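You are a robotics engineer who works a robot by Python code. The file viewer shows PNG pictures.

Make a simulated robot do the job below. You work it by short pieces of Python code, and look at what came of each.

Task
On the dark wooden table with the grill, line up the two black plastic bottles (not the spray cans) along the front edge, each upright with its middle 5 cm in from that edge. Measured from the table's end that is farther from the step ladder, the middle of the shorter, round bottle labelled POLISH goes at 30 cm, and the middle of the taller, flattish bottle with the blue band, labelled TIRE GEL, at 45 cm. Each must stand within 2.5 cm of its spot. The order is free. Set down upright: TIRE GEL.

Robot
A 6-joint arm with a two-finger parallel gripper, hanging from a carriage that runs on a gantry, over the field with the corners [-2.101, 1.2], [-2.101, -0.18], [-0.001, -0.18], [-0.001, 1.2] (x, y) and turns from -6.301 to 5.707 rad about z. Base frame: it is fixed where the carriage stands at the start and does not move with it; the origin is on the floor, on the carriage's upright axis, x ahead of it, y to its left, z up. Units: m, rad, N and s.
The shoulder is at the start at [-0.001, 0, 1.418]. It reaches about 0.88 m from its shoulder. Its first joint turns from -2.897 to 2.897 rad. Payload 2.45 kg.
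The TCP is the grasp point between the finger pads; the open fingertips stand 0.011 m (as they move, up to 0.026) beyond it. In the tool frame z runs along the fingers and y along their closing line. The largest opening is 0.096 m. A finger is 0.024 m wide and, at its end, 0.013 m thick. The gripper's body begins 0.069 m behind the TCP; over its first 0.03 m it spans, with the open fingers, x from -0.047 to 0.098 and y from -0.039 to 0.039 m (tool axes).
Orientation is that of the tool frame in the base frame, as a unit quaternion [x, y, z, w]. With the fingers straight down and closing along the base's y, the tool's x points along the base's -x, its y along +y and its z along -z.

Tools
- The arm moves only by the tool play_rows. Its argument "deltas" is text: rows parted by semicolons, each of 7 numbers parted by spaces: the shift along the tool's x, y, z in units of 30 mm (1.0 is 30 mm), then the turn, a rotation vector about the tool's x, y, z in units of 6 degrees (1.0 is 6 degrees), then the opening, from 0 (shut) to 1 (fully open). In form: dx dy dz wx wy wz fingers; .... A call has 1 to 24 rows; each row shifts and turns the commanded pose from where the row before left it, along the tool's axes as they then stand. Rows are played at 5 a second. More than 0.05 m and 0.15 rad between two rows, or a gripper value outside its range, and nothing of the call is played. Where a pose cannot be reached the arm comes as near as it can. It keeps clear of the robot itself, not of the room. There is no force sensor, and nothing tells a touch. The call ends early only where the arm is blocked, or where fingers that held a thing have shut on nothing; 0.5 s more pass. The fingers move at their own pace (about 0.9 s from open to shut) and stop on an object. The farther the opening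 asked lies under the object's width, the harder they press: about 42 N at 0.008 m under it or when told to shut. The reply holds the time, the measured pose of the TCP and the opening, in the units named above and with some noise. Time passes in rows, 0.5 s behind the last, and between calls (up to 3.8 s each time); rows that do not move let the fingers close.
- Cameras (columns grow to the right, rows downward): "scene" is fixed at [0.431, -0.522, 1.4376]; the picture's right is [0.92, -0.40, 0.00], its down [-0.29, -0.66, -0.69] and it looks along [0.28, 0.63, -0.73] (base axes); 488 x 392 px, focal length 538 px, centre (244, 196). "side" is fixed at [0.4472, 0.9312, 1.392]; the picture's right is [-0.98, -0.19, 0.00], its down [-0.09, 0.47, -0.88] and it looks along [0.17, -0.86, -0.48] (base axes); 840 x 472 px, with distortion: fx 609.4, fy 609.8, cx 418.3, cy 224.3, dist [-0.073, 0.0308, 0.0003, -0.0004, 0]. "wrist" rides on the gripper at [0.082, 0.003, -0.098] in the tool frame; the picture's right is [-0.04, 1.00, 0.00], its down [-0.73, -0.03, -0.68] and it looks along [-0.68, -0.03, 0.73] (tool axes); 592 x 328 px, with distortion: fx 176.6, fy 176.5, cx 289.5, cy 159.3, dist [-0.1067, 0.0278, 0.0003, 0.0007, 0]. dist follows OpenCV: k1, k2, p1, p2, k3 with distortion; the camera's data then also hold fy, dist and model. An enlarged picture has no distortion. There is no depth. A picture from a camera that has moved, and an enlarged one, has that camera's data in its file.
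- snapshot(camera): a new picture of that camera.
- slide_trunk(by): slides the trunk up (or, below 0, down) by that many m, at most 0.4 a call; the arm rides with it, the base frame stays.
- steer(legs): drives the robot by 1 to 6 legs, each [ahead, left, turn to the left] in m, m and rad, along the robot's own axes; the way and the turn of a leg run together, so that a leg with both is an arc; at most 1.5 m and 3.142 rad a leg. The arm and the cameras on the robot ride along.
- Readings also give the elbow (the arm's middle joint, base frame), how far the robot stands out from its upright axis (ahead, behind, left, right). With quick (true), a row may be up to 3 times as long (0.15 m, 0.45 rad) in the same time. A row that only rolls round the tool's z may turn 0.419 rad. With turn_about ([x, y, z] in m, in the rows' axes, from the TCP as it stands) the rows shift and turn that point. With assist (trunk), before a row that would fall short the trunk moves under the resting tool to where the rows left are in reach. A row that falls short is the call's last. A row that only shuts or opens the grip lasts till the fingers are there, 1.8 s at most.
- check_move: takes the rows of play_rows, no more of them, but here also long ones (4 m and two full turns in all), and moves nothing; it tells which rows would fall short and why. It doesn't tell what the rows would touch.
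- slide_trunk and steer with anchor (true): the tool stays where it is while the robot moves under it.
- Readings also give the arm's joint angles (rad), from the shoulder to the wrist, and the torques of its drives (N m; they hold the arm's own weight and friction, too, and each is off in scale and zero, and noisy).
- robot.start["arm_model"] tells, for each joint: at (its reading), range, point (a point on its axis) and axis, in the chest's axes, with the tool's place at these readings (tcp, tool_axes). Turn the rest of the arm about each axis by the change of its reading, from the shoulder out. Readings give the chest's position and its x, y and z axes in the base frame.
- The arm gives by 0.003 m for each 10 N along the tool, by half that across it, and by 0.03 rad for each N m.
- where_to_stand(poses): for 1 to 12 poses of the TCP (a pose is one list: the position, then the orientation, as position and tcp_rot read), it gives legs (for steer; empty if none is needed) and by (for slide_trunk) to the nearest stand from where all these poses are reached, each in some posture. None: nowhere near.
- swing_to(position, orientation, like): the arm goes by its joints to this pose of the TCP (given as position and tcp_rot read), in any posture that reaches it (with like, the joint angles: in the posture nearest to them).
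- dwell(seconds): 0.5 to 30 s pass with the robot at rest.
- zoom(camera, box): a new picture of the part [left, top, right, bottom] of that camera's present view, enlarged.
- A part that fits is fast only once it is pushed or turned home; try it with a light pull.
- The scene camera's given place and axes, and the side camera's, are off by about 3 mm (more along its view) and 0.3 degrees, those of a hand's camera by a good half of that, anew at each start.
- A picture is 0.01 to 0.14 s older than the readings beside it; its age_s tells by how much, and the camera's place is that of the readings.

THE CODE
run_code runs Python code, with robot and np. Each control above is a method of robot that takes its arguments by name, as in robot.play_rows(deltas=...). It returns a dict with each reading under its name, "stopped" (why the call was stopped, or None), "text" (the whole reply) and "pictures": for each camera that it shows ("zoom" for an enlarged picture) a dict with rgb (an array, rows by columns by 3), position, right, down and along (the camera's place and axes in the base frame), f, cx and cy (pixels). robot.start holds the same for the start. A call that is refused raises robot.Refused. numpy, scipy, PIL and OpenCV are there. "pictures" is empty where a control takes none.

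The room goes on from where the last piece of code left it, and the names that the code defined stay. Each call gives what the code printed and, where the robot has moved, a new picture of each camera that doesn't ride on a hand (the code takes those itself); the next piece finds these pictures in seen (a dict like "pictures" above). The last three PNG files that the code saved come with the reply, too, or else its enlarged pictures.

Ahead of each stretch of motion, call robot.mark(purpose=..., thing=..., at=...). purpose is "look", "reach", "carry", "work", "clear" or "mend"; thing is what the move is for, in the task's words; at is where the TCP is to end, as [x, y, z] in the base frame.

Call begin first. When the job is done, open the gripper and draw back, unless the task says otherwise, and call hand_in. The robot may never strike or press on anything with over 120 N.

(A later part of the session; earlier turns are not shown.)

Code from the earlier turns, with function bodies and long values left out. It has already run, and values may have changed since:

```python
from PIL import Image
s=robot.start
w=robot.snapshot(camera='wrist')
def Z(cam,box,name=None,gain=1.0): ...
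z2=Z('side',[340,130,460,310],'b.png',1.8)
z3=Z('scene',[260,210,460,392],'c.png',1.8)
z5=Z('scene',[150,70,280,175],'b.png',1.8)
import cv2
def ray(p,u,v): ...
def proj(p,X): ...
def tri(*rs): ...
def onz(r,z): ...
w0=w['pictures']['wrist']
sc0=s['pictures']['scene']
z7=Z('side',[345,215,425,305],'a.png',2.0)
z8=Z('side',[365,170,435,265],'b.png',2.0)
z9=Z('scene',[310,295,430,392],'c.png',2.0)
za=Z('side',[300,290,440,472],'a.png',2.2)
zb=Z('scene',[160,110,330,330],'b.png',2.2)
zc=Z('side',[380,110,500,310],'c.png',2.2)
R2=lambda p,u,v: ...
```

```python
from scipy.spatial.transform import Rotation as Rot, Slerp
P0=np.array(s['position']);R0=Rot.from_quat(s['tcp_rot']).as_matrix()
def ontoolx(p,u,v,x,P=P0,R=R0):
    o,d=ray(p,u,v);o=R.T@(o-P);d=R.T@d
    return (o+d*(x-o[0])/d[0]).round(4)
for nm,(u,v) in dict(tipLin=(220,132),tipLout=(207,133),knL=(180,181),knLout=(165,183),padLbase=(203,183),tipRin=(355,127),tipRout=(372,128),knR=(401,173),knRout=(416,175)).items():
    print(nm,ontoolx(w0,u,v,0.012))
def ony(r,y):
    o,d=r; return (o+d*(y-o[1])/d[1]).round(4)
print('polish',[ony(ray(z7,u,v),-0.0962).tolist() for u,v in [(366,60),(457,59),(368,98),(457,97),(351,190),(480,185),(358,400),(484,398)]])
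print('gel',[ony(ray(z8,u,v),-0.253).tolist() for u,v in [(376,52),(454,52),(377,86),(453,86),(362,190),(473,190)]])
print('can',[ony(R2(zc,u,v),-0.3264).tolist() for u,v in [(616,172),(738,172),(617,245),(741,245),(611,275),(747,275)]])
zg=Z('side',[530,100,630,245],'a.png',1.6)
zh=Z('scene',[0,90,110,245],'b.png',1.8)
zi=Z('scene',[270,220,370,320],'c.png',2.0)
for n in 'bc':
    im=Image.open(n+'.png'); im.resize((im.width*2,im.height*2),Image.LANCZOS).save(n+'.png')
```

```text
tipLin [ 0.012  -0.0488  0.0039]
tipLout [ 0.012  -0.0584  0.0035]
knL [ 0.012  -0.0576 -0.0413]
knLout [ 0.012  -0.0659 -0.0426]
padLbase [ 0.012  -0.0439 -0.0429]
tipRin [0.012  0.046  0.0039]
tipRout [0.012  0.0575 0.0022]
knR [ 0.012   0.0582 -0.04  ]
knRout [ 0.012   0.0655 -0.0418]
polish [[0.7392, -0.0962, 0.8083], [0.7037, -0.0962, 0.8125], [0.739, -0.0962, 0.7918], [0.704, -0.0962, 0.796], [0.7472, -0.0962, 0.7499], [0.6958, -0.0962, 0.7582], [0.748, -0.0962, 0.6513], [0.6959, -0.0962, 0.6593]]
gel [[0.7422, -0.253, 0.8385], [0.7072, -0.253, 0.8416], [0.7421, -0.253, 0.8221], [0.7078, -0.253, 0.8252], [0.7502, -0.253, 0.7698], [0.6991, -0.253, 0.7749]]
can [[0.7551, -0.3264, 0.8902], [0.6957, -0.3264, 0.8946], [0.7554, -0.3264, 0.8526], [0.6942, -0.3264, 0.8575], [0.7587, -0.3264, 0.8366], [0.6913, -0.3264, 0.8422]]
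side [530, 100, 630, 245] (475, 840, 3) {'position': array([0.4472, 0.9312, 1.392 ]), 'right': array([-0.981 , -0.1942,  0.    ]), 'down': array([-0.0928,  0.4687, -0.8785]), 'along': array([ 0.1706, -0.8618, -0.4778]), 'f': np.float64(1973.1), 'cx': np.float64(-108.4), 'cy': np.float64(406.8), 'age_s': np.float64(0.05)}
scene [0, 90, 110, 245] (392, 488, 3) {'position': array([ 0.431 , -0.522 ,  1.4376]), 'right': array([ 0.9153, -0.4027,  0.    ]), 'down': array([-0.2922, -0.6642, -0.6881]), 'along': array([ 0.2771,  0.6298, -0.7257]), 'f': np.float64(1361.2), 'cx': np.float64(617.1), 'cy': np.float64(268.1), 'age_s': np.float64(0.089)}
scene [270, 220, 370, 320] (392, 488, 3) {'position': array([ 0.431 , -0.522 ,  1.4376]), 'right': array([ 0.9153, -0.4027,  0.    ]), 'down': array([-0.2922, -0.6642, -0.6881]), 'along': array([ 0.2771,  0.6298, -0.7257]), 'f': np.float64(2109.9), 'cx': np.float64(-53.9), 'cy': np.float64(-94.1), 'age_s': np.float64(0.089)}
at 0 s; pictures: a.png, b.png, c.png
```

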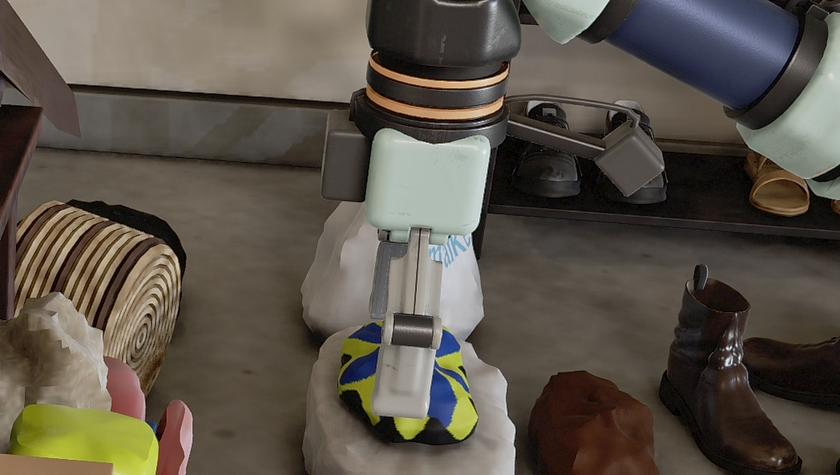

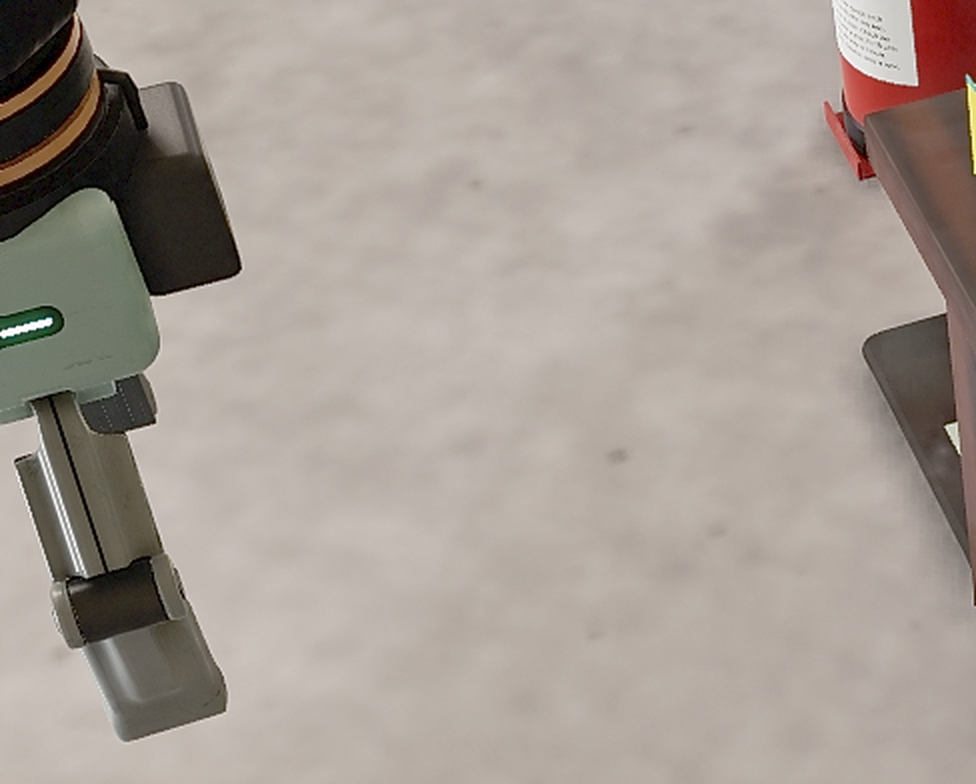

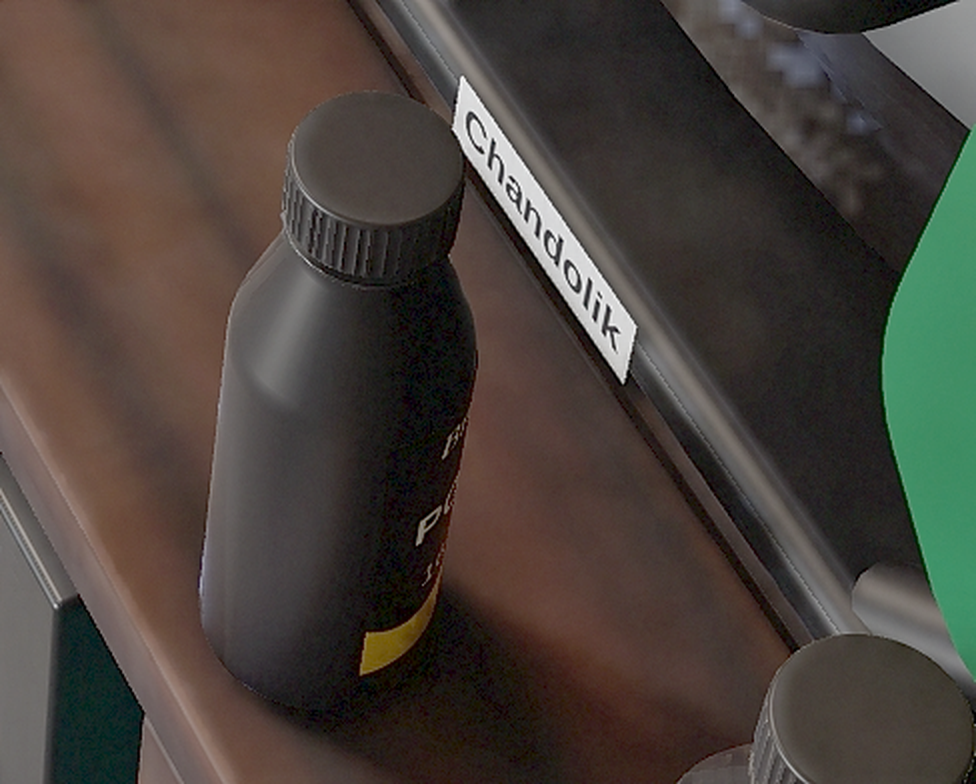

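```python
from scipy.interpolate import PchipInterpolator
def Rt(pitch,yaw):
    p,y=np.radians([pitch,yaw])
    z=np.array([np.cos(p)*np.cos(y),np.cos(p)*np.sin(y),-np.sin(p)])
    yy=np.array([-np.sin(y),np.cos(y),0])
    return np.stack([np.cross(yy,z),yy,z],1)
def pose(r): return np.array(r['position']),Rot.from_quat(r['tcp_rot']).as_matrix()
def prof(n,a=0.3):
    t=(np.arange(n)+0.5)/n; v=np.minimum(1,np.minimum(t,1-t)/a); return np.cumsum(v)/v.sum()
def bez(pts,us):
    from math import comb
    pts=np.array(pts,float);k=len(pts)-1;t=np.linspace(0,1,400)[:,None]
    c=sum(comb(k,i)*t**i*(1-t)**(k-i)*pts[i] for i in range(k+1))
    L=np.r_[0,np.cumsum(np.linalg.norm(np.diff(c,axis=0),axis=1))];L/=L[-1]
    return np.stack([np.interp(us,L,c[:,j]) for j in range(3)],1)
def seg(pts,Ra,Rb,ga,gb,n,a=0.3,rend=1.0,rstart=0.0):
    us=prof(n,a);Ps=bez(pts,us)
    ur=np.clip((us-rstart)/(rend-rstart),0,1)
    Rs=Slerp([0,1],Rot.from_matrix([Ra,Rb]))(ur).as_matrix()
    return [(Ps[i],Rs[i],ga+(gb-ga)*ur[i]) for i in range(n)]
def rows(P,R,path):
    out=[]
    for p,r,g in path:
        d=R.T@(p-P);wv=Rot.from_matrix(R.T@r).as_rotvec()
        assert np.linalg.norm(d)<0.05 and np.linalg.norm(wv)<0.15,(np.linalg.norm(d),np.linalg.norm(wv))
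        out.append(' '.join('%.4f'%x for x in [*(d/0.03),*(wv/np.radians(6)),g]));P,R=p,r
    return '; '.join(out)
def rep(r):
    P,R=pose(r);z=R[:,2]
    print('t',r['time_s'],'P',P,'pitch %.1f yaw %.1f roll %.1f'%(np.degrees(-np.arcsin(z[2])),np.degrees(np.arctan2(-R[0,1],R[1,1])),np.degrees(np.arcsin(R[2,1]))),'w',r['gripper_width'],'stopped',r['stopped'],'q',r['joint angles'],'tau',r['joint torques'],'chest',r['chest position'])
def wsnap(name='w.png',gain=1.6):
    p=robot.snapshot(camera='wrist')['pictures']['wrist']
    im=(255*(p['rgb']/255.)**(1/gain)).astype(np.uint8)
    Image.fromarray(im).resize((592*3,328*3),Image.LANCZOS).save(name);return p
q=lambda R:Rot.from_matrix(R).as_quat().tolist()
print(robot.where_to_stand(poses=[[0.72,-0.096,0.73]+q(Rt(25,0)),[0.732,0.176,0.73]+q(Rt(25,8)),[0.724,-0.253,0.832]+q(Rt(15,-30)),[0.732,0.026,0.832]+q(Rt(15,-30))])['text'])
robot.mark(purpose='reach',thing='POLISH bottle',at=[0.720,-0.096,0.73])
r=robot.slide_trunk(by=-0.29);rep(r)
P,R=pose(r)
path=seg([P,[0.45,-0.06,0.72],[0.54,-0.096,0.74],[0.64,-0.096,0.735]],R,Rt(25,0),1,1,13,a=0.25)
d=rows(P,R,path)
print(robot.check_move(deltas=d)['text'])
```

```text
legs: []
by: -0.3
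t 4.1 P [0.3737 0.0158 0.6591] pitch 89.9 yaw 0.1 roll -0.0 w 0.0961 stopped None q [-0.042, 0.134, 0.0, 1.88, 0.0, -2.011, 0.042] tau [-1.3, 11.47, 0.3, 7.42, -0.17, 0.31, -0.17] chest [-0.0022, -0.0007, 1.1275]
every row is in reach
at 4 s; pictures: scene, side
```

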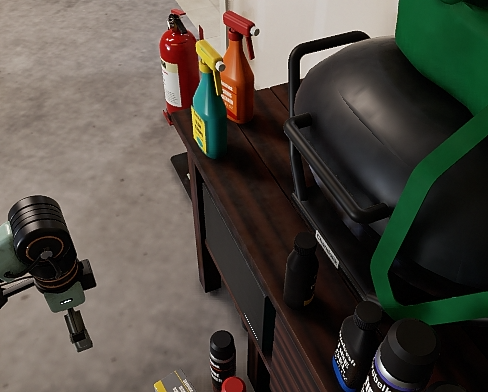

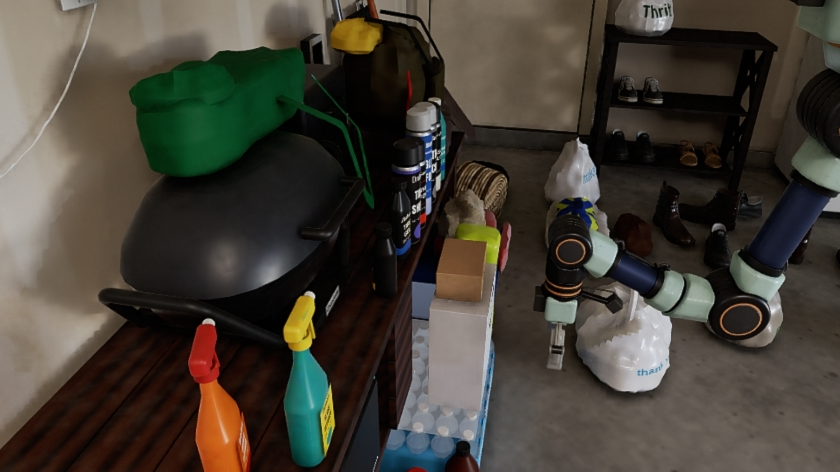

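```python
w1=wsnap('w1.png')
r=robot.play_rows(deltas=d);rep(r)
w2=wsnap('w2.png')
```

```text
t 7.1 P [ 0.6406 -0.0987  0.7328] pitch 25.3 yaw -0.3 roll -0.1 w 0.0961 stopped None q [0.218, 0.318, 0.0, 1.45, 0.311, -0.672, -0.34] tau [-1.37, 16.31, 0.41, 9.66, 0.08, 1.53, -0.17] chest [-0.002, -0.0007, 1.1274]
at 7 s; pictures: scene, side, w1.png, w2.png
```

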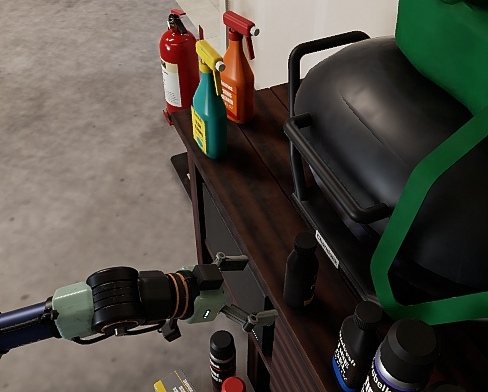

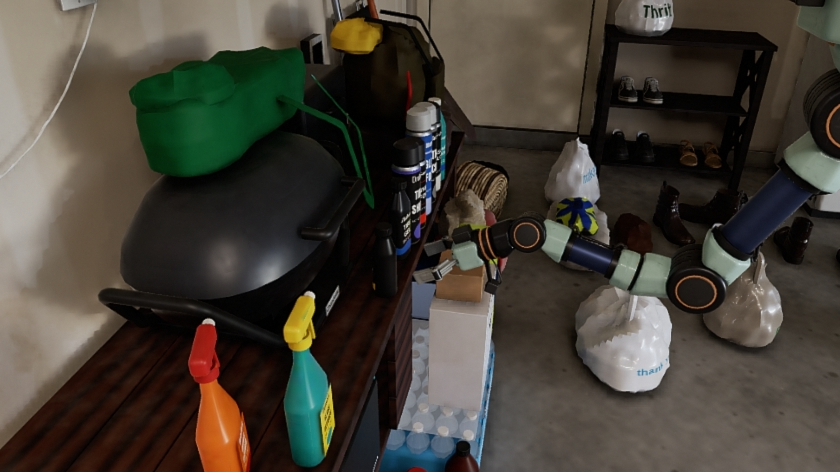

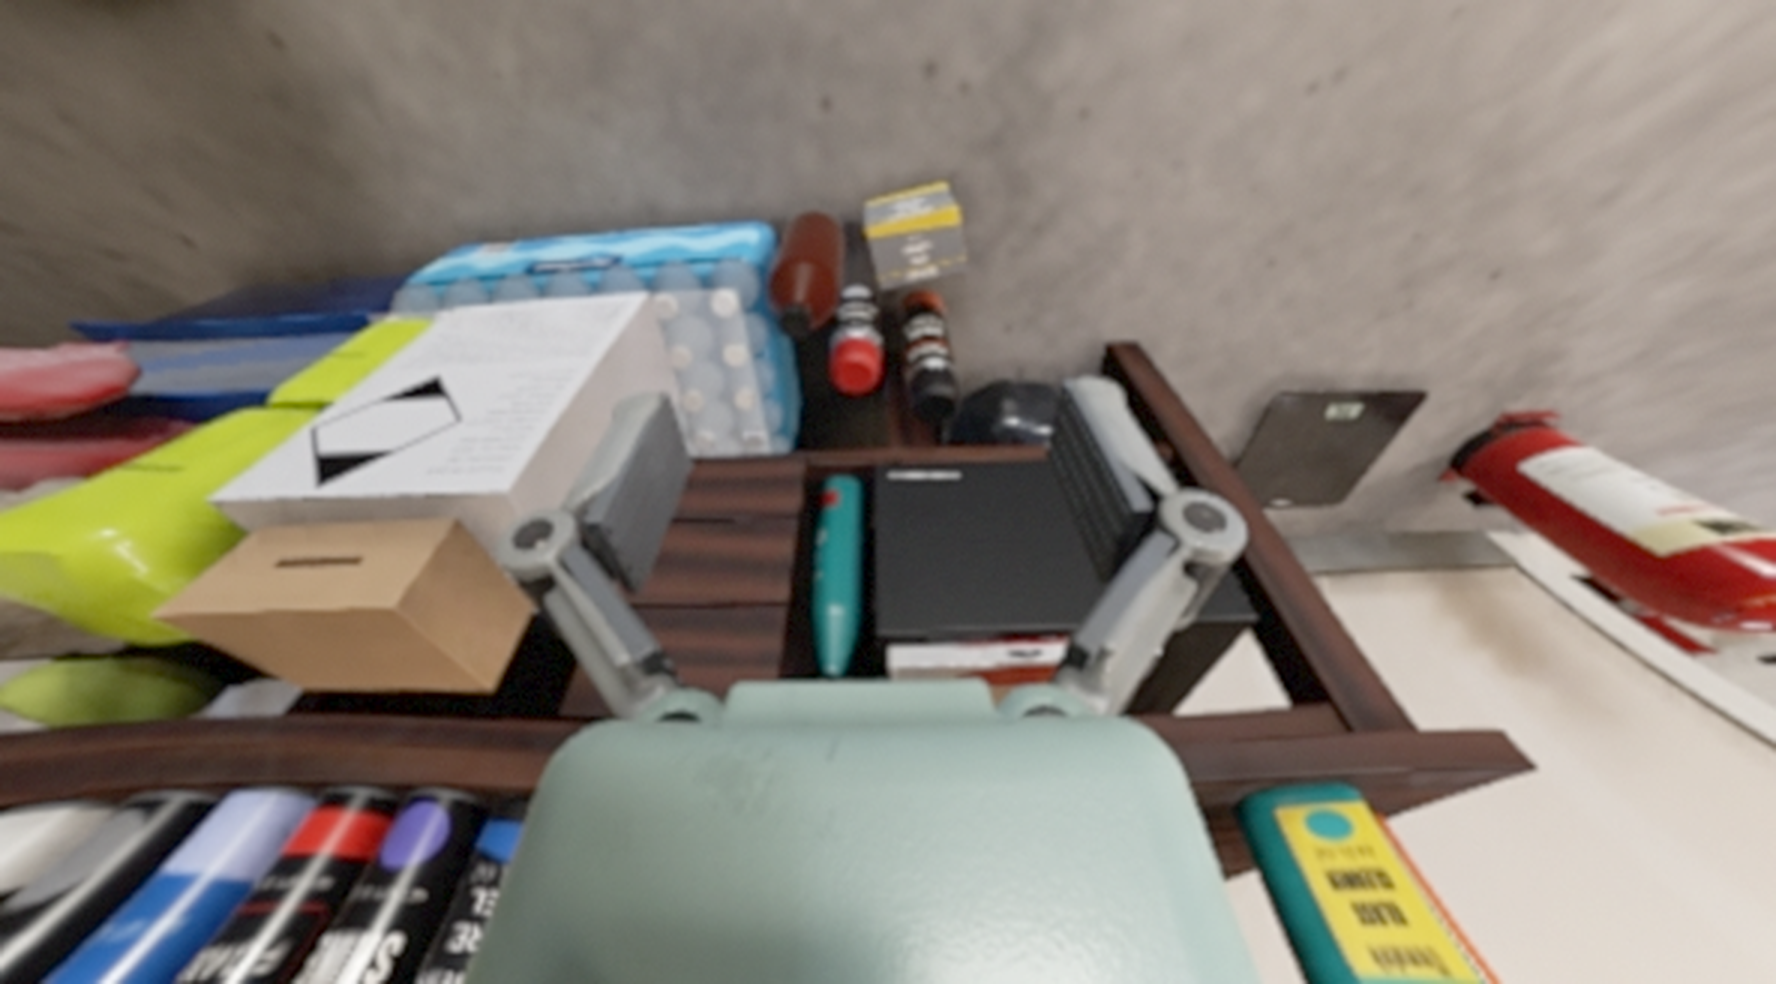

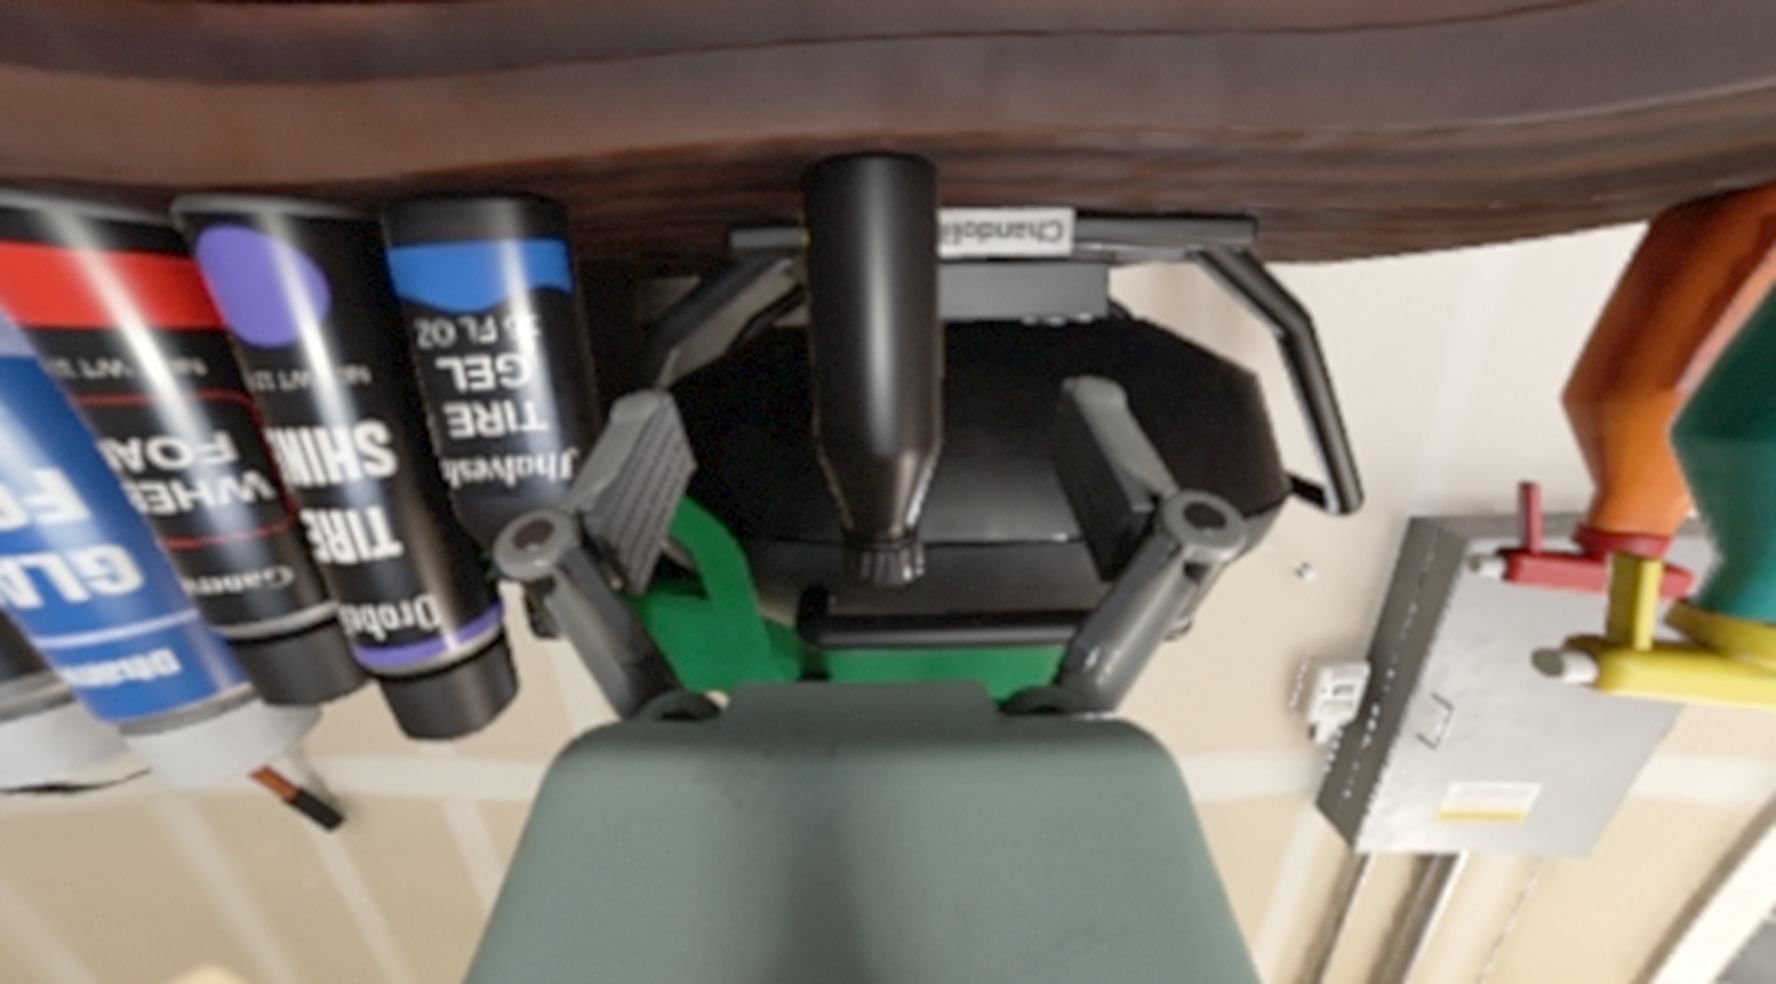

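```python
R3=lambda p,u,v: ray(p,(u+0.5)/3-0.5,(v+0.5)/3-0.5)
def onx(r,x):
    o,d=r; return (o+d*(x-o[0])/d[0]).round(4)
print('polish',[onx(R3(w2,u,v),0.72).tolist() for u,v in [(805,200),(937,200),(813,420),(944,420),(848,560),(926,560)]])
print('corner',tri(R3(w1,1536,767),R2(z5,160,320)),tri(R3(w1,1536,767),R2(z5,160,320),ray(w0,431,160)), onx(R3(w1,1536,767),0.682))
print('label',tri(R3(w2,1074,255),R2(za,615,91),R2(zb,743,428)),tri(R3(w2,1074,208),R2(za,619,135),R2(zb,739,452)),onx(R3(w2,1074,208),0.8136))
print('brown box',tri(R3(w1,397,608),R2(zc,1038,792)),tri(R3(w1,494,692),R2(zc,822,771)))
print('edge',[onx(R3(w2,u,v),0.682).tolist() for u,v in [(870,125),(1300,130),(1700,90)]])
print('polish base',onx(R3(w2,870,152),0.697))
print('strap',tri(R3(w2,742,545),ray(z3,266,112)))
print(proj(w2,[[0.7242,-0.3264,0.902],[0.7239,-0.253,0.84],[0.7239,-0.253,0.66]])*3)
```

```text
polish [[0.72, -0.1186, 0.6625], [0.72, -0.0719, 0.6643], [0.72, -0.1205, 0.7422], [0.72, -0.0695, 0.7437], [0.72, -0.1096, 0.8027], [0.72, -0.0766, 0.8036]]
corner (array([0.684 , 0.472 , 0.6511]), [0.0041, 0.0041]) (array([0.6828, 0.4689, 0.6513]), [0.003, 0.0054, 0.0026]) [0.682  0.4648 0.6498]
label (array([0.8133, 0.0099, 0.6741]), [0.0011, 0.0027, 0.0031]) (array([0.8138, 0.0097, 0.652 ]), [0.0006, 0.0027, 0.0025]) [0.8136 0.0093 0.6514]
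brown box (array([ 0.5335, -0.272 ,  0.5987]), [0.0015, 0.0015]) (array([ 0.6419, -0.2707,  0.5987]), [0.0011, 0.0011])
edge [[0.682, -0.0945, 0.6508], [0.682, 0.0294, 0.6528], [0.682, 0.1282, 0.6515]]
polish base [ 0.697  -0.0948  0.6539]
strap (array([ 0.7789, -0.1739,  0.8205]), [0.002, 0.002])
[[457.75582672 724.78923736]
 [554.30352752 628.8719924 ]
 [462.73472459 222.50573903]]
at 7 s; pictures: none, as the robot has not moved
```

```python
P,R=pose(r)
G=np.array([0.720,-0.095,0.728])
path=seg([P,[0.67,-0.095,0.731],G],R,Rt(25,0),1,0.85,6,a=0.35)
path+=[(G,Rt(25,0),0.42)]
r=robot.play_rows(deltas=rows(P,R,path));rep(r)
w3=wsnap('w3.png')
z=Z('scene',[220,200,370,340],'a.png',1.8)
im=Image.open('a.png'); im.resize((im.width*2,im.height*2),Image.LANCZOS).save('a.png')
```

```text
t 9.9 P [ 0.7166 -0.0928  0.7298] pitch 24.5 yaw 0.2 roll 0.0 w 0.0494 stopped None q [0.178, 0.567, 0.0, 1.033, 0.354, -0.492, -0.389] tau [-0.85, 19.14, 0.43, 7.87, -0.19, 1.09, -0.29] chest [-0.0021, -0.0006, 1.1274]
scene [220, 200, 370, 340] (392, 488, 3) {'position': array([ 0.431 , -0.522 ,  1.4376]), 'right': array([ 0.9153, -0.4027,  0.    ]), 'down': array([-0.2922, -0.6642, -0.6881]), 'along': array([ 0.2771,  0.6298, -0.7257]), 'f': np.float64(1507.1), 'cx': np.float64(101.2), 'cy': np.float64(-11.2), 'age_s': np.float64(0.104)}
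at 10 s; pictures: scene, side, w3.png, a.png
```

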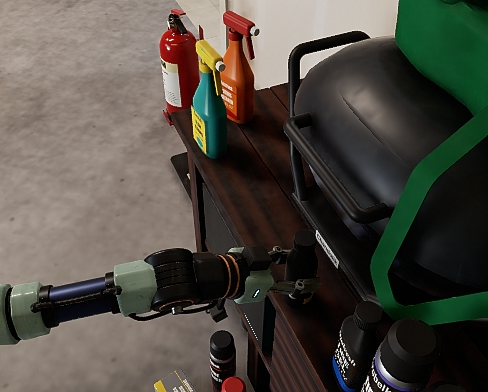

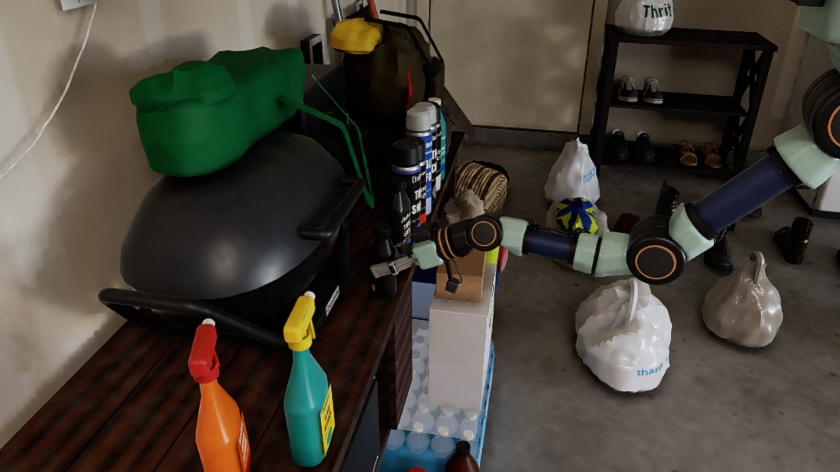

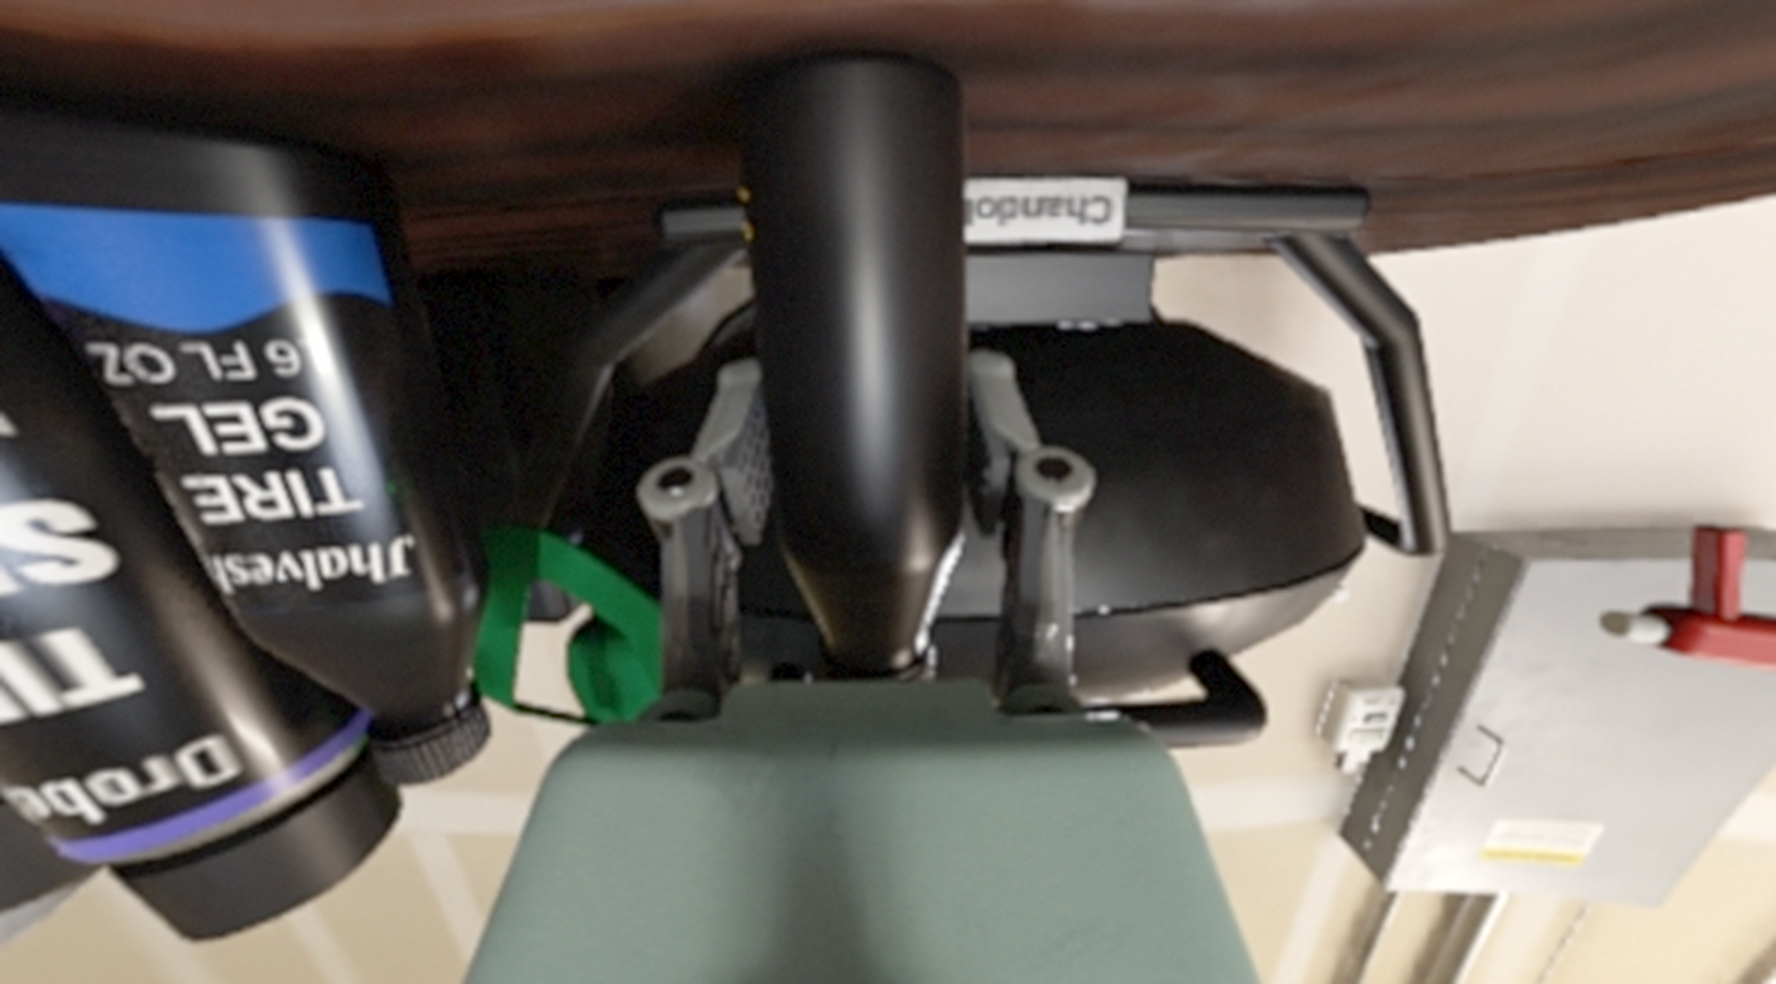

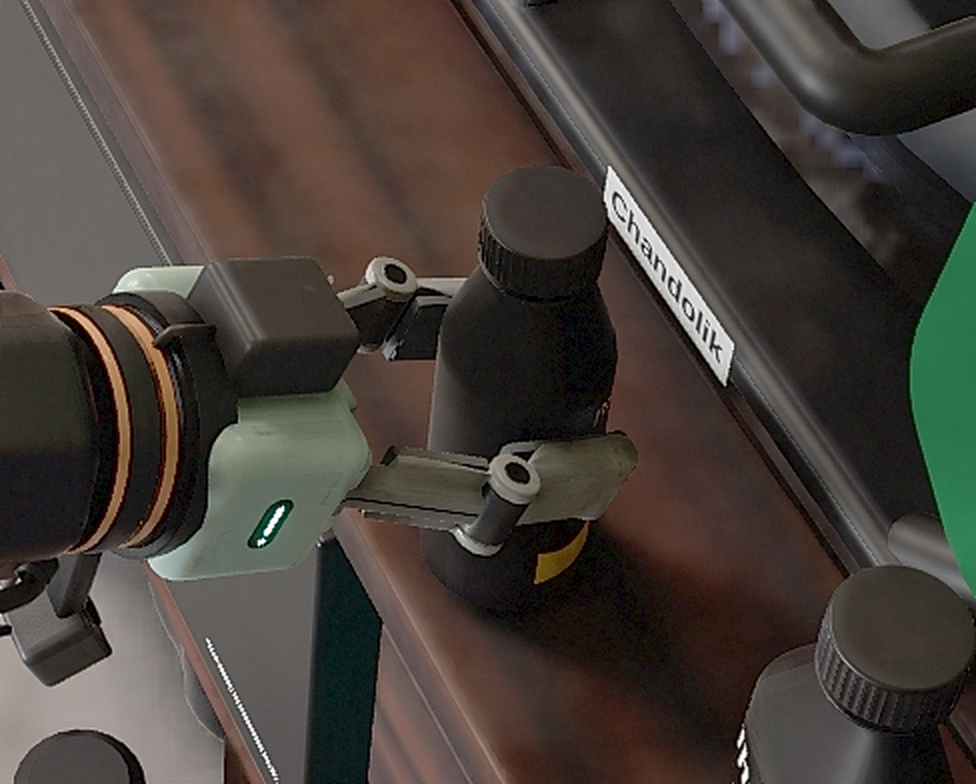

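```python
T=G+np.array([0.012,0.266,-0.0005])
robot.mark(purpose='carry',thing='POLISH bottle',at=T.tolist())
up=np.array([0,0,1.])
path=seg([G,G+0.035*up,G+0.035*up+[0,0.02,0],T+0.035*up-[0,0.02,0],T+0.035*up,T+0.004*up],Rt(25,0),Rt(25,8),0.42,0.42,15,a=0.35,rend=0.92,rstart=0.05)
path+=[(T+0.0015*up,Rt(25,8),0.42),(T,Rt(25,8),0.42)]
d=rows(G,Rt(25,0),path)
c=robot.check_move(deltas=d)['text'];print(c)
if 'every row' in c:
    r=robot.play_rows(deltas=d);rep(r)
    w4=wsnap('w4.png')
    z=Z('scene',[170,100,300,220],'a.png',1.8)
    im=Image.open('a.png'); im.resize((im.width*2,im.height*2),Image.LANCZOS).save('a.png')
    zz=Z('side',[300,280,440,400],'b.png',1.8)
```

```text
every row is in reach
t 13.5 P [0.7303 0.1725 0.7298] pitch 24.6 yaw 8.2 roll 0.0 w 0.0494 stopped None q [-0.267, 0.67, 0.0, 0.85, -0.293, -0.396, 0.325] tau [-1.87, 20.15, 0.29, 8.44, -0.23, 1.1, -0.21] chest [-0.0022, -0.0009, 1.1276]
scene [170, 100, 300, 220] (392, 488, 3) {'position': array([ 0.431 , -0.522 ,  1.4376]), 'right': array([ 0.9153, -0.4027,  0.    ]), 'down': array([-0.2922, -0.6642, -0.6881]), 'along': array([ 0.2771,  0.6298, -0.7257]), 'f': np.float64(1758.3), 'cx': np.float64(273.4), 'cy': np.float64(313.6), 'age_s': np.float64(0.044)}
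side [300, 280, 440, 400] (475, 840, 3) {'position': array([0.4472, 0.9312, 1.392 ]), 'right': array([-0.981 , -0.1942,  0.    ]), 'down': array([-0.0928,  0.4687, -0.8785]), 'along': array([ 0.1706, -0.8618, -0.4778]), 'f': np.float64(2384.7), 'cx': np.float64(610.6), 'cy': np.float64(-218.1), 'age_s': np.float64(0.073)}
at 13 s; pictures: scene, side, w4.png, a.png, b.png
```

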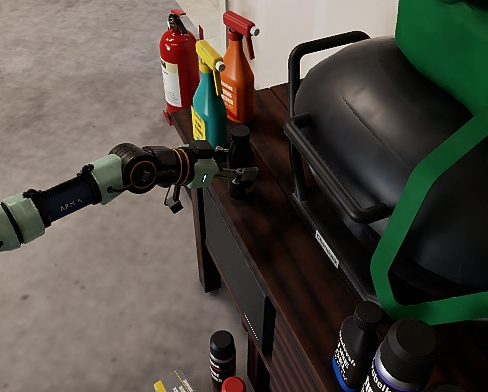

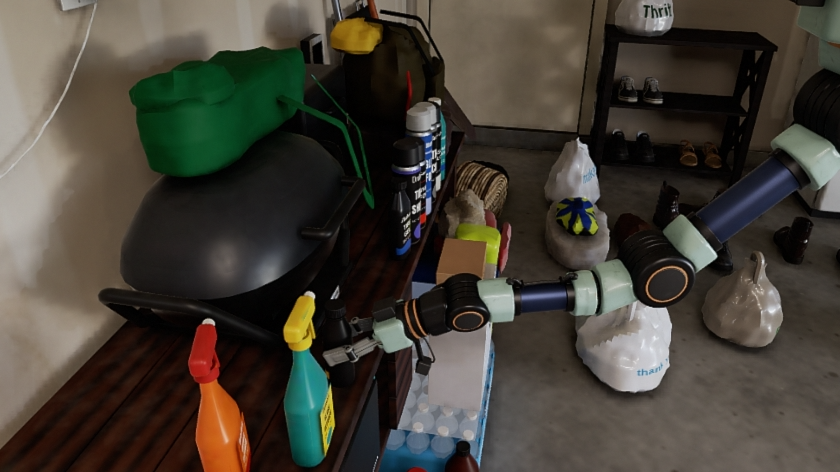

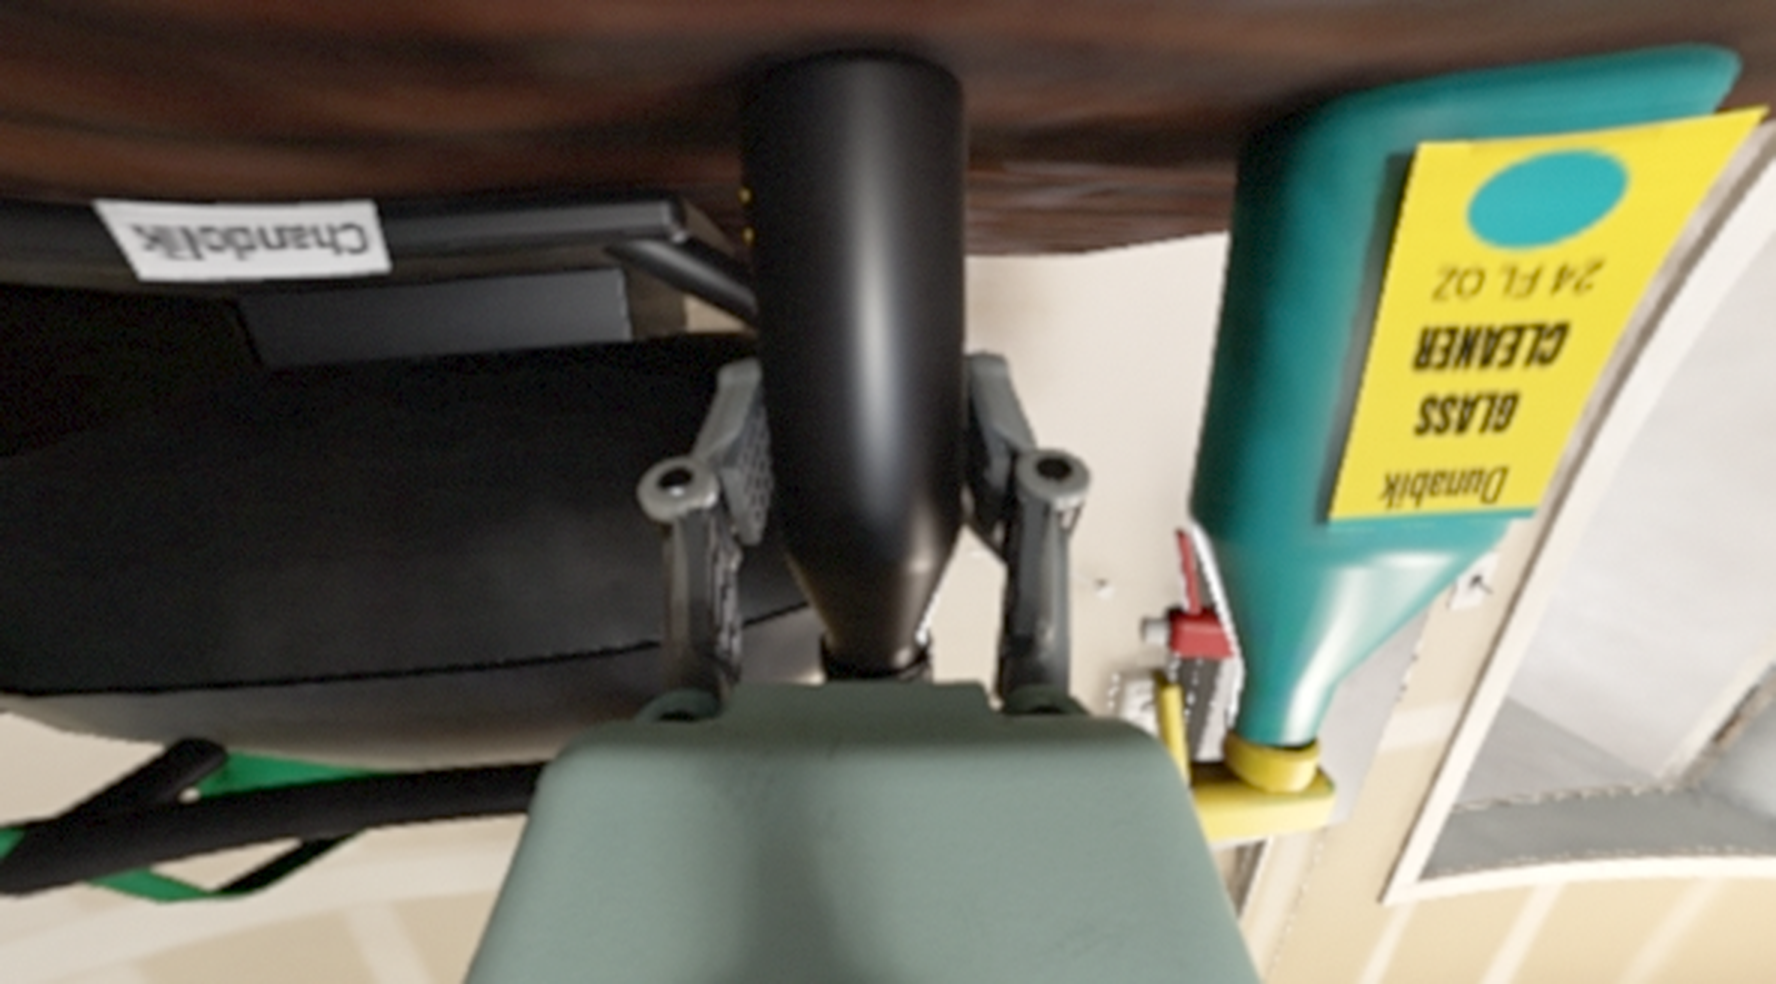

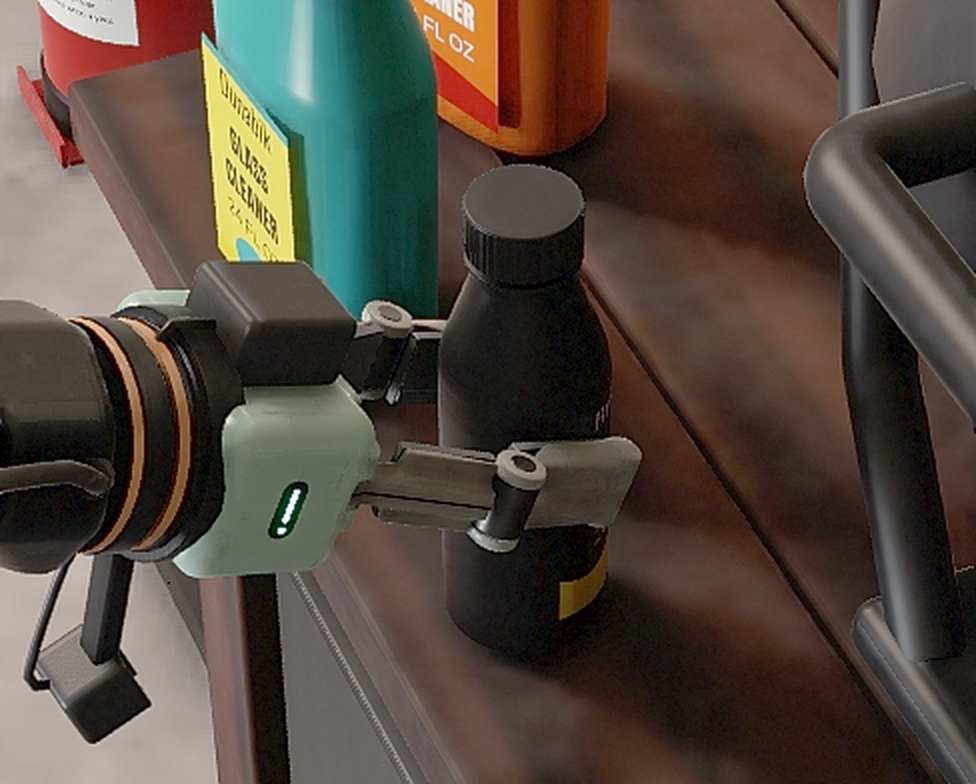

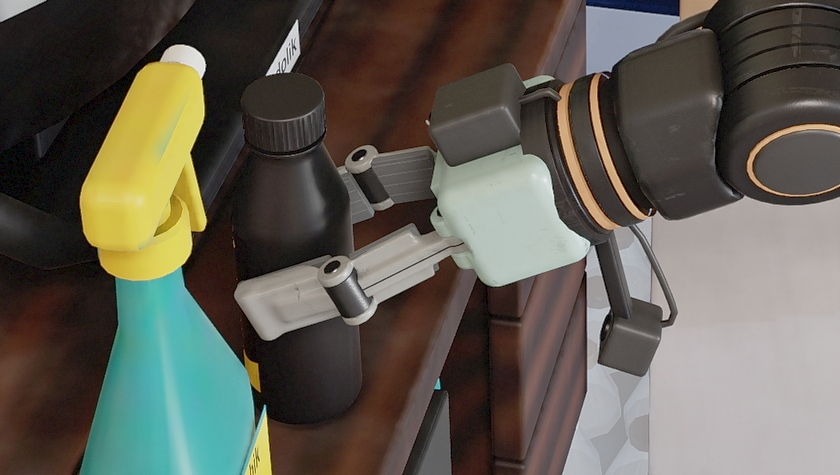

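```python
X,e=tri(R2(z,523,200),ray(zz,283,97));print('polish cap',X,e)
assert abs(X[0]-0.732)<0.008 and abs(X[1]-0.171)<0.008 and abs(X[2]-0.81)<0.004
B=T+np.array([-0.08,-0.011,0.015])
p1=[(T,Rt(25,8),0.8)]+seg([T,T+[-0.04,-0.0056,0.003],B],Rt(25,8),Rt(25,8),0.8,0.8,5,a=0.35)
C=np.array([0.724,-0.252,0.8305]);YG=-52;RG=Rt(15,YG)
fw=np.array([np.cos(np.radians(YG)),np.sin(np.radians(YG)),0])
G2=C-0.010*RG[:,2]
PG=G2-0.055*fw
p2=seg([B,B+[-0.04,-0.04,0.02],PG-0.12*fw,PG],Rt(25,8),RG,0.8,0.58,14,a=0.28,rend=0.95)
c=robot.check_move(deltas=rows(T,Rt(25,8),p1+p2))['text'];print(c)
if 'every row' in c:
    robot.mark(purpose='clear',thing='POLISH bottle',at=B.tolist())
    r=robot.play_rows(deltas=rows(T,Rt(25,8),p1));rep(r)
    assert r['stopped'] is None
    robot.mark(purpose='reach',thing='TIRE GEL bottle',at=G2.tolist())
    r=robot.play_rows(deltas=rows(B,Rt(25,8),p2));rep(r);print(PG)
    w5=wsnap('w5.png')
    z=Z('scene',[270,240,450,392],'a.png',1.8)
    im=Image.open('a.png'); im.resize((im.width*2,im.height*2),Image.LANCZOS).save('a.png')
    zz=Z('side',[360,140,490,240],'b.png',1.8)
```

```text
polish cap [0.7321 0.1754 0.8107] [0.0018, 0.0018]
every row is in reach
t 15.6 P [0.651  0.1624 0.7423] pitch 24.6 yaw 8.2 roll 0.0 w 0.0771 stopped None q [-0.288, 0.382, 0.0, 1.377, -0.223, -0.634, 0.244] tau [-1.6, 17.38, 0.31, 9.58, -0.47, 1.44, -0.12] chest [-0.0021, -0.0007, 1.1274]
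t 18.7 P [ 0.6832 -0.198   0.835 ] pitch 14.8 yaw -51.9 roll 0.5 w 0.0556 stopped None q [0.054, 0.658, 0.0, 1.1, -1.101, -0.949, 1.145] tau [-1.19, 21.23, 0.37, 9.07, -1.17, 0.86, -0.2] chest [-0.0021, -0.0008, 1.1274]
[ 0.68419179 -0.20104781  0.83308819]
scene [270, 240, 450, 392] (392, 488, 3) {'position': array([ 0.431 , -0.522 ,  1.4376]), 'right': array([ 0.9153, -0.4027,  0.    ]), 'down': array([-0.2922, -0.6642, -0.6881]), 'along': array([ 0.2771,  0.6298, -0.7257]), 'f': np.float64(1388.1), 'cx': np.float64(-55.2), 'cy': np.float64(-113.5), 'age_s': np.float64(0.097)}
side [360, 140, 490, 240] (475, 840, 3) {'position': array([0.4472, 0.9312, 1.392 ]), 'right': array([-0.981 , -0.1942,  0.    ]), 'down': array([-0.0928,  0.4687, -0.8785]), 'along': array([ 0.1706, -0.8618, -0.4778]), 'f': np.float64(2885.2), 'cx': np.float64(388.0), 'cy': np.float64(399.9), 'age_s': np.float64(0.058)}
at 19 s; pictures: scene, side, w5.png, a.png, b.png
```

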